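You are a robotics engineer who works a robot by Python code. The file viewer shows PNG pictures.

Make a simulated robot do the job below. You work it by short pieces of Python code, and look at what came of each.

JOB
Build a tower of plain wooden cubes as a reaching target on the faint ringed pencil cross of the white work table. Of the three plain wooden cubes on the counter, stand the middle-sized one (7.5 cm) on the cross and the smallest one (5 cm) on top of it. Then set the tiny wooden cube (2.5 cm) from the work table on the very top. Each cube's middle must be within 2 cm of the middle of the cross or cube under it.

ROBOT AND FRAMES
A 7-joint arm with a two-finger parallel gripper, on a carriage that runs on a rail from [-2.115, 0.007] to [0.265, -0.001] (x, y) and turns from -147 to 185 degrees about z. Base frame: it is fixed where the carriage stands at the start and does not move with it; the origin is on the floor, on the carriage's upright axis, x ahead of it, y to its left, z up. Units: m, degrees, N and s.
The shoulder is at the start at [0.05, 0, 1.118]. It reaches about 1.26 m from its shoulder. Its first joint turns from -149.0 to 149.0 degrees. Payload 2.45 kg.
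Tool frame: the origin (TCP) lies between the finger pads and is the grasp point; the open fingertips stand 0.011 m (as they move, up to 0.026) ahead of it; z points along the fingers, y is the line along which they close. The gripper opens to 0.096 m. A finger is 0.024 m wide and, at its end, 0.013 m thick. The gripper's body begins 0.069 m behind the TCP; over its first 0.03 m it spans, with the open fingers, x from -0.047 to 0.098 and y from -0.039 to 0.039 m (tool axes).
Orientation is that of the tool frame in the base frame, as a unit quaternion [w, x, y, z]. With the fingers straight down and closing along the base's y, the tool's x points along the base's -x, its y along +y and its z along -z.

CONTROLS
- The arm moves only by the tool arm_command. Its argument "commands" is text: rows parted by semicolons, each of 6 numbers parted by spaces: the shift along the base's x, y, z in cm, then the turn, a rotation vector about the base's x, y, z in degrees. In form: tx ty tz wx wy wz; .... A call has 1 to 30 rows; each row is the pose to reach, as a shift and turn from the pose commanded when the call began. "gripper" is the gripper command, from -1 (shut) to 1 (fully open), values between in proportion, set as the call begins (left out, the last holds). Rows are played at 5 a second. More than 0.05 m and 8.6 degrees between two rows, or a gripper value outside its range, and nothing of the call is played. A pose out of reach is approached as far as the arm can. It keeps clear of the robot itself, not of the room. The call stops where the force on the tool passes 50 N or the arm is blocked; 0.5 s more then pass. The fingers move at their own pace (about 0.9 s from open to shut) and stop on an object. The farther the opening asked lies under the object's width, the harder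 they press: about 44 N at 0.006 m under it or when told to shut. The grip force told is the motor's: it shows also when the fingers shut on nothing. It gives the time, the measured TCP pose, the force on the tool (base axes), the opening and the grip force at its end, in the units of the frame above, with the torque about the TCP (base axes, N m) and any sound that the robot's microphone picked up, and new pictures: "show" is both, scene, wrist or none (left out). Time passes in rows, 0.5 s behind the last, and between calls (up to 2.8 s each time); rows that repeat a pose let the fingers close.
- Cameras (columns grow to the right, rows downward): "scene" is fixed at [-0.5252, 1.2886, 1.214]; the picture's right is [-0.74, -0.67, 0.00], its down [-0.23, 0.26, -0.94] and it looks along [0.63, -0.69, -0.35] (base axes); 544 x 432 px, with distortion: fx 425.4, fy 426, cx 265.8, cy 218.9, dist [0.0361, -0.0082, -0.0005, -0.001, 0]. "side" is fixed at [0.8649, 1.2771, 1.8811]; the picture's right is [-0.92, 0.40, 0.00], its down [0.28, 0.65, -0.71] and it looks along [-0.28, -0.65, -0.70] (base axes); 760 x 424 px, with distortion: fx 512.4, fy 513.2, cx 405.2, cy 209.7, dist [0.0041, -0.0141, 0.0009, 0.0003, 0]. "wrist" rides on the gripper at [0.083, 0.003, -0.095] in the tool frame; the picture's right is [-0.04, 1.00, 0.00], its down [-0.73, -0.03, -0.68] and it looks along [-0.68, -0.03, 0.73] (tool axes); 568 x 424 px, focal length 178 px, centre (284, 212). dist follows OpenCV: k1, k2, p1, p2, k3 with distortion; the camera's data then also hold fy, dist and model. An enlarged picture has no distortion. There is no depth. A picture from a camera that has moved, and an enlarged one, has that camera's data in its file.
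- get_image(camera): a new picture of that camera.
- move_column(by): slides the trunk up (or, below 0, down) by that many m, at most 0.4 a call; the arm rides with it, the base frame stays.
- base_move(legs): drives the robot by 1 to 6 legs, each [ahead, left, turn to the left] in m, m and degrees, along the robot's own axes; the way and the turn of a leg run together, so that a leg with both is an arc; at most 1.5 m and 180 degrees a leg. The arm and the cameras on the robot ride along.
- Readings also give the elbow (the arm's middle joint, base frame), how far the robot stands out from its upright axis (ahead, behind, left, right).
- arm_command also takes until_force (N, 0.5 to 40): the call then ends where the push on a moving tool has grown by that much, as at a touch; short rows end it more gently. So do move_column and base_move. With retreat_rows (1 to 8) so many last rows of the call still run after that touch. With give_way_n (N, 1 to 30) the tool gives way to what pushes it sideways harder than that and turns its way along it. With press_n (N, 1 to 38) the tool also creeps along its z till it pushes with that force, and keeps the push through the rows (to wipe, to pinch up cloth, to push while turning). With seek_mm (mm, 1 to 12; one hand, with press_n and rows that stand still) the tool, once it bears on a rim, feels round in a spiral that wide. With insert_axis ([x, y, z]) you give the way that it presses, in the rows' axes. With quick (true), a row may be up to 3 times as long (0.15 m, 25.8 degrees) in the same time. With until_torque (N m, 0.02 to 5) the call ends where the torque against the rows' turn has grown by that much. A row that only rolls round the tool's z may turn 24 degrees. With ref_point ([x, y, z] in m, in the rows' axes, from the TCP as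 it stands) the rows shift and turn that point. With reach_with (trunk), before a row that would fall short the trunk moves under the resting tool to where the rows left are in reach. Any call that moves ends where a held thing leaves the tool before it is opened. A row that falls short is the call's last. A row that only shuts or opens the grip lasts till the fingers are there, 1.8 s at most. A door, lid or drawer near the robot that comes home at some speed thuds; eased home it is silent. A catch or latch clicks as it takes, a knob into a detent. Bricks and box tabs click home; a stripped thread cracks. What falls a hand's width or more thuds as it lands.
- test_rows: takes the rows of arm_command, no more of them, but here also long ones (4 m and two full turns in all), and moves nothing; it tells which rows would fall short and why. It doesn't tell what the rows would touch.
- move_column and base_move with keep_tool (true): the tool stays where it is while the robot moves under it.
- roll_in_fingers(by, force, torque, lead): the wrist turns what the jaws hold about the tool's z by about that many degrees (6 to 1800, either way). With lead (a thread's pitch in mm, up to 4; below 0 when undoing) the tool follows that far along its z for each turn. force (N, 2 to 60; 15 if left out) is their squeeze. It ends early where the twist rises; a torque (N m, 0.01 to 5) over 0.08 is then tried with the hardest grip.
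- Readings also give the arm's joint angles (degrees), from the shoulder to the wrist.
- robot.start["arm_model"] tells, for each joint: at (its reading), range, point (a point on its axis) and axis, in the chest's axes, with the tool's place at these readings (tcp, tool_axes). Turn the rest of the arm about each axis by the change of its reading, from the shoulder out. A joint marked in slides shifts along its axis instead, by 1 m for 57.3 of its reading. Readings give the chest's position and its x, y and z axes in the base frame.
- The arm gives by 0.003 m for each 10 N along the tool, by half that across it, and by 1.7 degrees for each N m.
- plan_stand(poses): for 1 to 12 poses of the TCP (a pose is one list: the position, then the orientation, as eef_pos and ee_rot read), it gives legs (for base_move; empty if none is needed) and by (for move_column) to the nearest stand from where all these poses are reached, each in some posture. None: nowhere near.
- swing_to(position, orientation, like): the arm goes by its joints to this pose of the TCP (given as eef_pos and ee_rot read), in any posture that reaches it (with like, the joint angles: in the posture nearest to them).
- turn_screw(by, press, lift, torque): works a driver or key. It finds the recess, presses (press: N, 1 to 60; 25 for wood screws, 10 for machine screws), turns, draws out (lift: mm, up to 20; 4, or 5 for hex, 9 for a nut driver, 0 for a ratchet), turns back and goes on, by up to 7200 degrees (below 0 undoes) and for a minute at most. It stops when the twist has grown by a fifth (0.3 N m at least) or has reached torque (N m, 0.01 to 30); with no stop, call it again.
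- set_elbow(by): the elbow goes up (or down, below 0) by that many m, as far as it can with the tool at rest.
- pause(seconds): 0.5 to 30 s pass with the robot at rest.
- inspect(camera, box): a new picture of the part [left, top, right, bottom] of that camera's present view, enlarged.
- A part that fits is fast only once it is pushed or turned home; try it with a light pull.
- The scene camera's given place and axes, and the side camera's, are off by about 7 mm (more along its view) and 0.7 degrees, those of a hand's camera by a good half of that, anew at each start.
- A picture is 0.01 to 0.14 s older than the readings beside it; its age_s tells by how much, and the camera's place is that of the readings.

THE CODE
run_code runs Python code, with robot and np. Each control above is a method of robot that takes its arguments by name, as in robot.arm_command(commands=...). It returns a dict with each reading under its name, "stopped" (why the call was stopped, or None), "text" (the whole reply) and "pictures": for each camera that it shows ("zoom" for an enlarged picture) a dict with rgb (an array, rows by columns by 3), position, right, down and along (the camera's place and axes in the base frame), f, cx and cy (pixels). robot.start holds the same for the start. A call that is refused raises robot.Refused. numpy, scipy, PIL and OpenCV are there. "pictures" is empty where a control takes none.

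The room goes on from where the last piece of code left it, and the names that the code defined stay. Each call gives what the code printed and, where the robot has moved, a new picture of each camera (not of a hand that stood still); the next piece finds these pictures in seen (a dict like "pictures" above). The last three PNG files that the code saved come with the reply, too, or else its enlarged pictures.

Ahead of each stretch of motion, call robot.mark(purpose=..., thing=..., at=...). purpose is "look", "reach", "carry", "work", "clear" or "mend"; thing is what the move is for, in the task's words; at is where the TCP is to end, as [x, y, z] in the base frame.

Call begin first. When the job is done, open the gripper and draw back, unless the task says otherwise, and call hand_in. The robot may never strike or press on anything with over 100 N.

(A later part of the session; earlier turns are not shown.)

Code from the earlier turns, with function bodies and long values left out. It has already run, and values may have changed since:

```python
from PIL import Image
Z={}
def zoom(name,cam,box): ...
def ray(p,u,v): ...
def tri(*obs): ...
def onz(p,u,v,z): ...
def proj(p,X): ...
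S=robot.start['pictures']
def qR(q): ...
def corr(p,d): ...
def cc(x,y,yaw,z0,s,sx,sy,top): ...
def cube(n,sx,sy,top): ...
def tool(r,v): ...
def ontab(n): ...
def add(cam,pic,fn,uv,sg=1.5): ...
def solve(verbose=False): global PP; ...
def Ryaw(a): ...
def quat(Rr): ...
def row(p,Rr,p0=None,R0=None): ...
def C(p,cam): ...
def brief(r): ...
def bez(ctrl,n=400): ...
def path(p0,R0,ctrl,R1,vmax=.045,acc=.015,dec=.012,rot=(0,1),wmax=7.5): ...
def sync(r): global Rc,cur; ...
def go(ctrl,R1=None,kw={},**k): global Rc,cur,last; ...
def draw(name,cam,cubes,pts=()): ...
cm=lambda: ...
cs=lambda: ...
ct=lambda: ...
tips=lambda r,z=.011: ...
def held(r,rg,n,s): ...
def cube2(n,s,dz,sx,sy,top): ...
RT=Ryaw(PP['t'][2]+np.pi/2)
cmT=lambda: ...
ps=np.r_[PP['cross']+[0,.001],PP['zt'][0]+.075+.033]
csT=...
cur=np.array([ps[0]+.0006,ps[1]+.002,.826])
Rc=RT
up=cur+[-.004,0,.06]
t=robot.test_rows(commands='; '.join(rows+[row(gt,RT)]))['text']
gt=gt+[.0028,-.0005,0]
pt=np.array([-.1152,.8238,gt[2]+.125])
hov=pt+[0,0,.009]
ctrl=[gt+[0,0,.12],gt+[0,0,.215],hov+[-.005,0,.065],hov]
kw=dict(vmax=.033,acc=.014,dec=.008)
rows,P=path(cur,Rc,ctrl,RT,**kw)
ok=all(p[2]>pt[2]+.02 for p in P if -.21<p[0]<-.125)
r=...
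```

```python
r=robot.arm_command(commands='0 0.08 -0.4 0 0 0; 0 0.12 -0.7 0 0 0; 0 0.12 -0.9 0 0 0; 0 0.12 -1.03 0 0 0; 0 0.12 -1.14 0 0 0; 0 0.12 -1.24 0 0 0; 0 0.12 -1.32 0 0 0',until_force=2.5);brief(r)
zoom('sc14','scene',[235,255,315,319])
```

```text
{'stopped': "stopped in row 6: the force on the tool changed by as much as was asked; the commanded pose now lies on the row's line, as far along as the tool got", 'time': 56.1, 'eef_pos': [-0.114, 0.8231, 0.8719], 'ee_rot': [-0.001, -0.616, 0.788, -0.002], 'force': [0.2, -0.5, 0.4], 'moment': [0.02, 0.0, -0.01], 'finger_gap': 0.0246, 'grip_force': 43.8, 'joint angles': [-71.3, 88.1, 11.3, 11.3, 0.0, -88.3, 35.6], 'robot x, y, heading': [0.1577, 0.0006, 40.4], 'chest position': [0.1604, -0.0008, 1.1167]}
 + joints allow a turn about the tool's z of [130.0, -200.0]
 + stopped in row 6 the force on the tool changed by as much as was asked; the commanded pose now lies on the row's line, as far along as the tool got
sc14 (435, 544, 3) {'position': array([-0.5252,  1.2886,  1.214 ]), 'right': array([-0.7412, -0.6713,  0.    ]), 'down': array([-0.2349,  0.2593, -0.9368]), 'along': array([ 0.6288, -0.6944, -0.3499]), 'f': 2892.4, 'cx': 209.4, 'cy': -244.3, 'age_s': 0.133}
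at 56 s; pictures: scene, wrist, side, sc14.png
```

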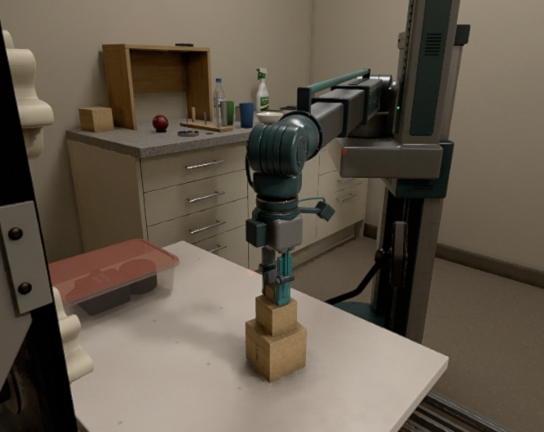

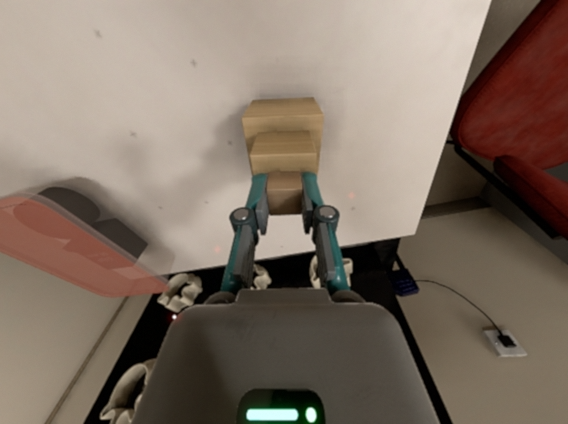

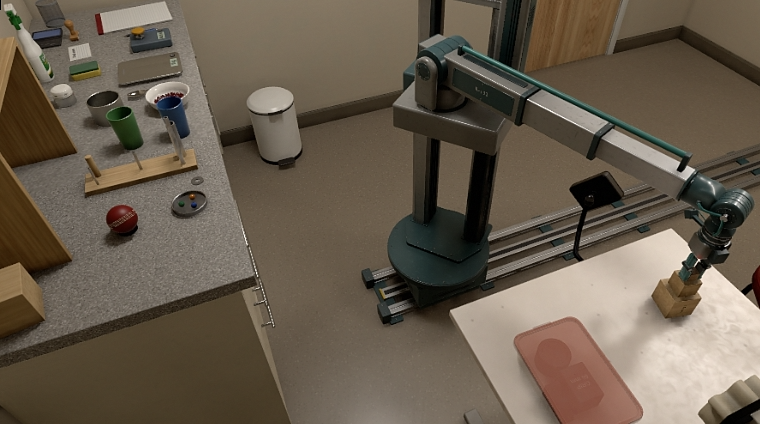

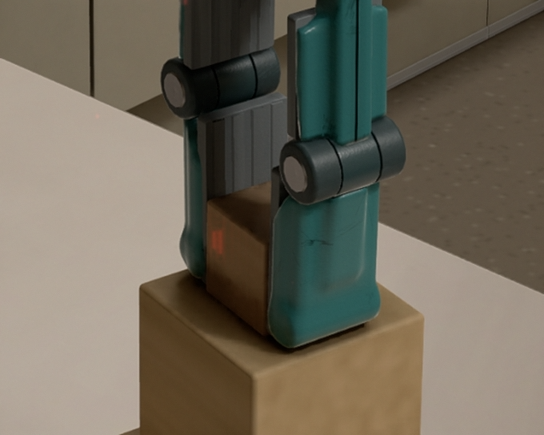

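```python
cur=np.array([pt[0],pt[1]+.0012,.872]);Rc=RT
end=cur+[.04,-.10,.16]
robot.mark(purpose='clear',thing='tiny wooden cube (2.5 cm)',at=end.tolist())
r=robot.arm_command(commands='0 0 0 0 0 0',gripper=0.3);brief(r)
assert r['finger_gap']>.055
r=go([cur+[0,0,.08],cur+[0,0,.14],end],kw=dict(vmax=.04,acc=.012,dec=.014),gripper=1)
zoom('scF','scene',[210,275,350,387]);zoom('siF','side',[625,252,745,322])
```

```text
{'stopped': None, 'time': 57.1, 'eef_pos': [-0.114, 0.8231, 0.872], 'ee_rot': [-0.001, -0.616, 0.788, -0.002], 'force': [0.3, -0.5, -0.5], 'moment': [-0.02, 0.03, -0.01], 'finger_gap': 0.0628, 'grip_force': 0.0, 'joint angles': [-71.3, 88.1, 11.3, 11.3, 0.0, -88.3, 35.6], 'robot x, y, heading': [0.1577, 0.0006, 40.4], 'chest position': [0.1604, -0.0008, 1.1167]}
 + mean force [0.15, 0.01, -0.09]
 + joints allow a turn about the tool's z of [130.0, -200.0]
9 rows; aim [-0.0752  0.725   1.032 ]
{'stopped': None, 'time': 59.3, 'eef_pos': [-0.0758, 0.7225, 1.0322], 'ee_rot': [-0.001, -0.616, 0.788, -0.001], 'force': [0.2, -0.7, 0.0], 'moment': [0.01, 0.03, 0.02], 'finger_gap': 0.0956, 'grip_force': 0.1, 'joint angles': [-71.3, 100.0, 8.5, 8.5, 0.0, -100.1, 35.6], 'robot x, y, heading': [0.1577, 0.0006, 40.4], 'chest position': [0.1604, -0.0008, 1.1167]}
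 + joints allow a turn about the tool's z of [130.0, -200.0]
scF (435, 544, 3) {'position': array([-0.5252,  1.2886,  1.214 ]), 'right': array([-0.7412, -0.6713,  0.    ]), 'down': array([-0.2349,  0.2593, -0.9368]), 'along': array([ 0.6288, -0.6944, -0.3499]), 'f': 1655.0, 'cx': 216.7, 'cy': -216.3, 'age_s': 0.113}
siF (422, 760, 3) {'position': array([0.8649, 1.2771, 1.8811]), 'right': array([-0.9173,  0.3983,  0.    ]), 'down': array([ 0.2806,  0.6463, -0.7097]), 'along': array([-0.2826, -0.6509, -0.7045]), 'f': 3087.3, 'cx': -1305.7, 'cy': -253.2, 'age_s': 0.111}
at 59 s; pictures: scene, wrist, side, scF.png, siF.png
```

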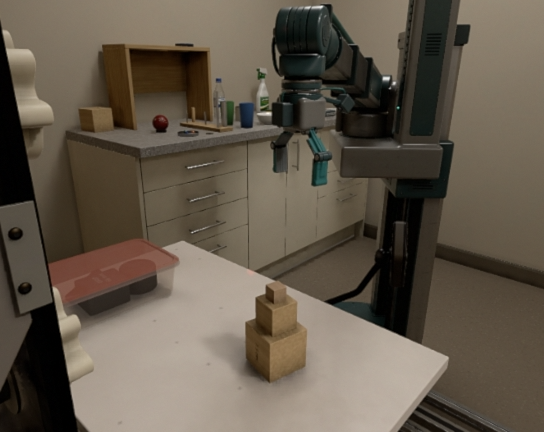

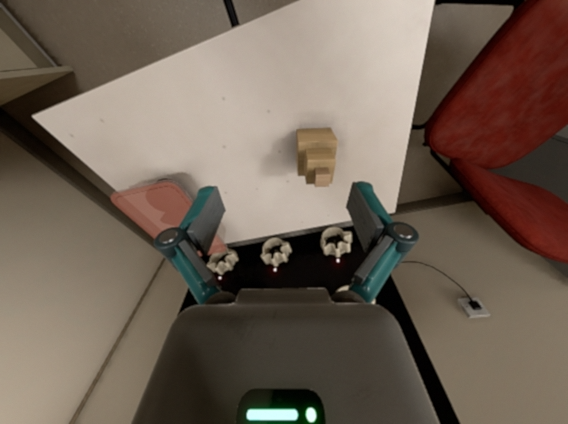

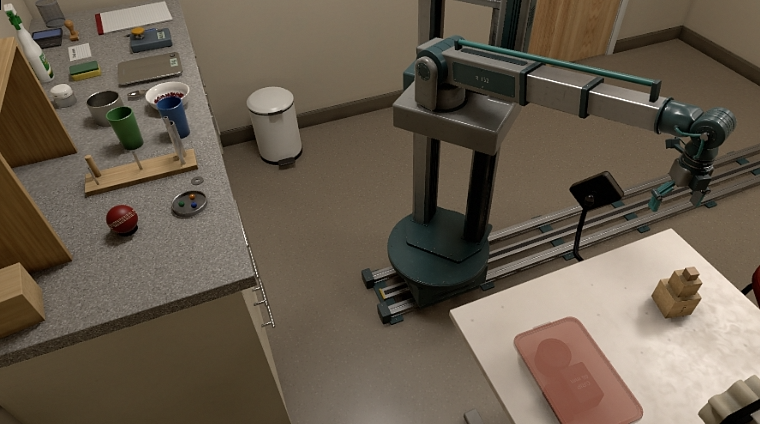

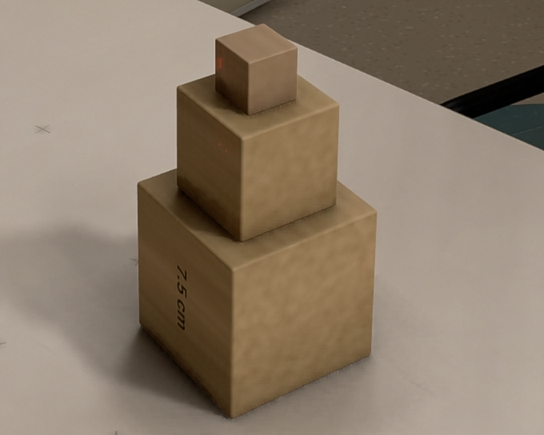

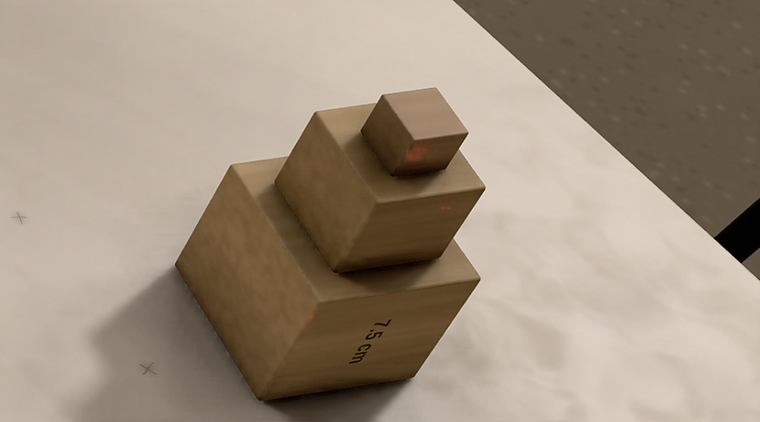

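```python
a,b=C(Z['scF'],'scene'),C(Z['siF'],'side')
prev=PP['cross']
for n,pr in [('7.5',[((137,182),(319,302)),((138,182),(319,302))]),]: pass
mid={'7.5':(tri((a,232,268),(b,481,279))[0]+onz(b,232,164,PP['zt'][0]+.075))/2,
     '5':(tri((a,242,137),(b,486,187))[0]+onz(b,316,111,PP['zt'][0]+.125))/2,
     '2.5':(tri((a,249,62),(b,468,132))[0]+tri((a,263,24),(b,382,95))[0])/2}
for n,m in mid.items():
    print(n,m,'offset mm',1000*np.linalg.norm(m[:2]-prev));prev=m[:2]
for cam in('side','scene'):
    Image.fromarray(np.clip(np.abs(S[cam]['rgb'].astype(int)-seen[cam]['rgb'])*3,0,255).astype('uint8')).save('d_'+cam+'.png')
```

```text
7.5 [-0.1164  0.8238  0.7934] offset mm 1.6677240412071535
5 [-0.1167  0.8238  0.8436] offset mm 0.38642615305800826
2.5 [-0.1167  0.8247  0.8684] offset mm 0.9322105410471865
at 59 s; pictures: d_side.png, d_scene.png
```

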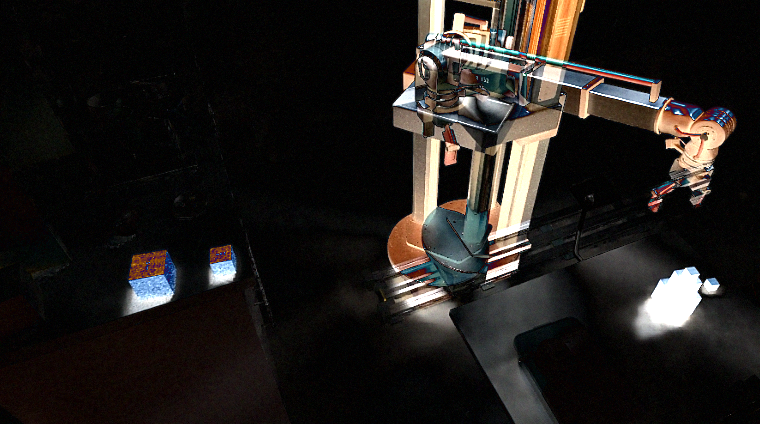

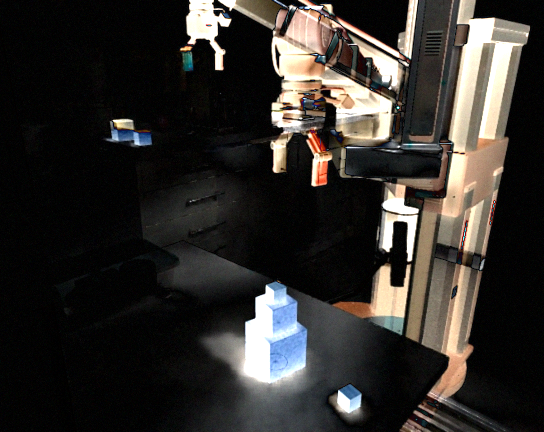

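Request:
hand_in()

```text
Handed in.
```

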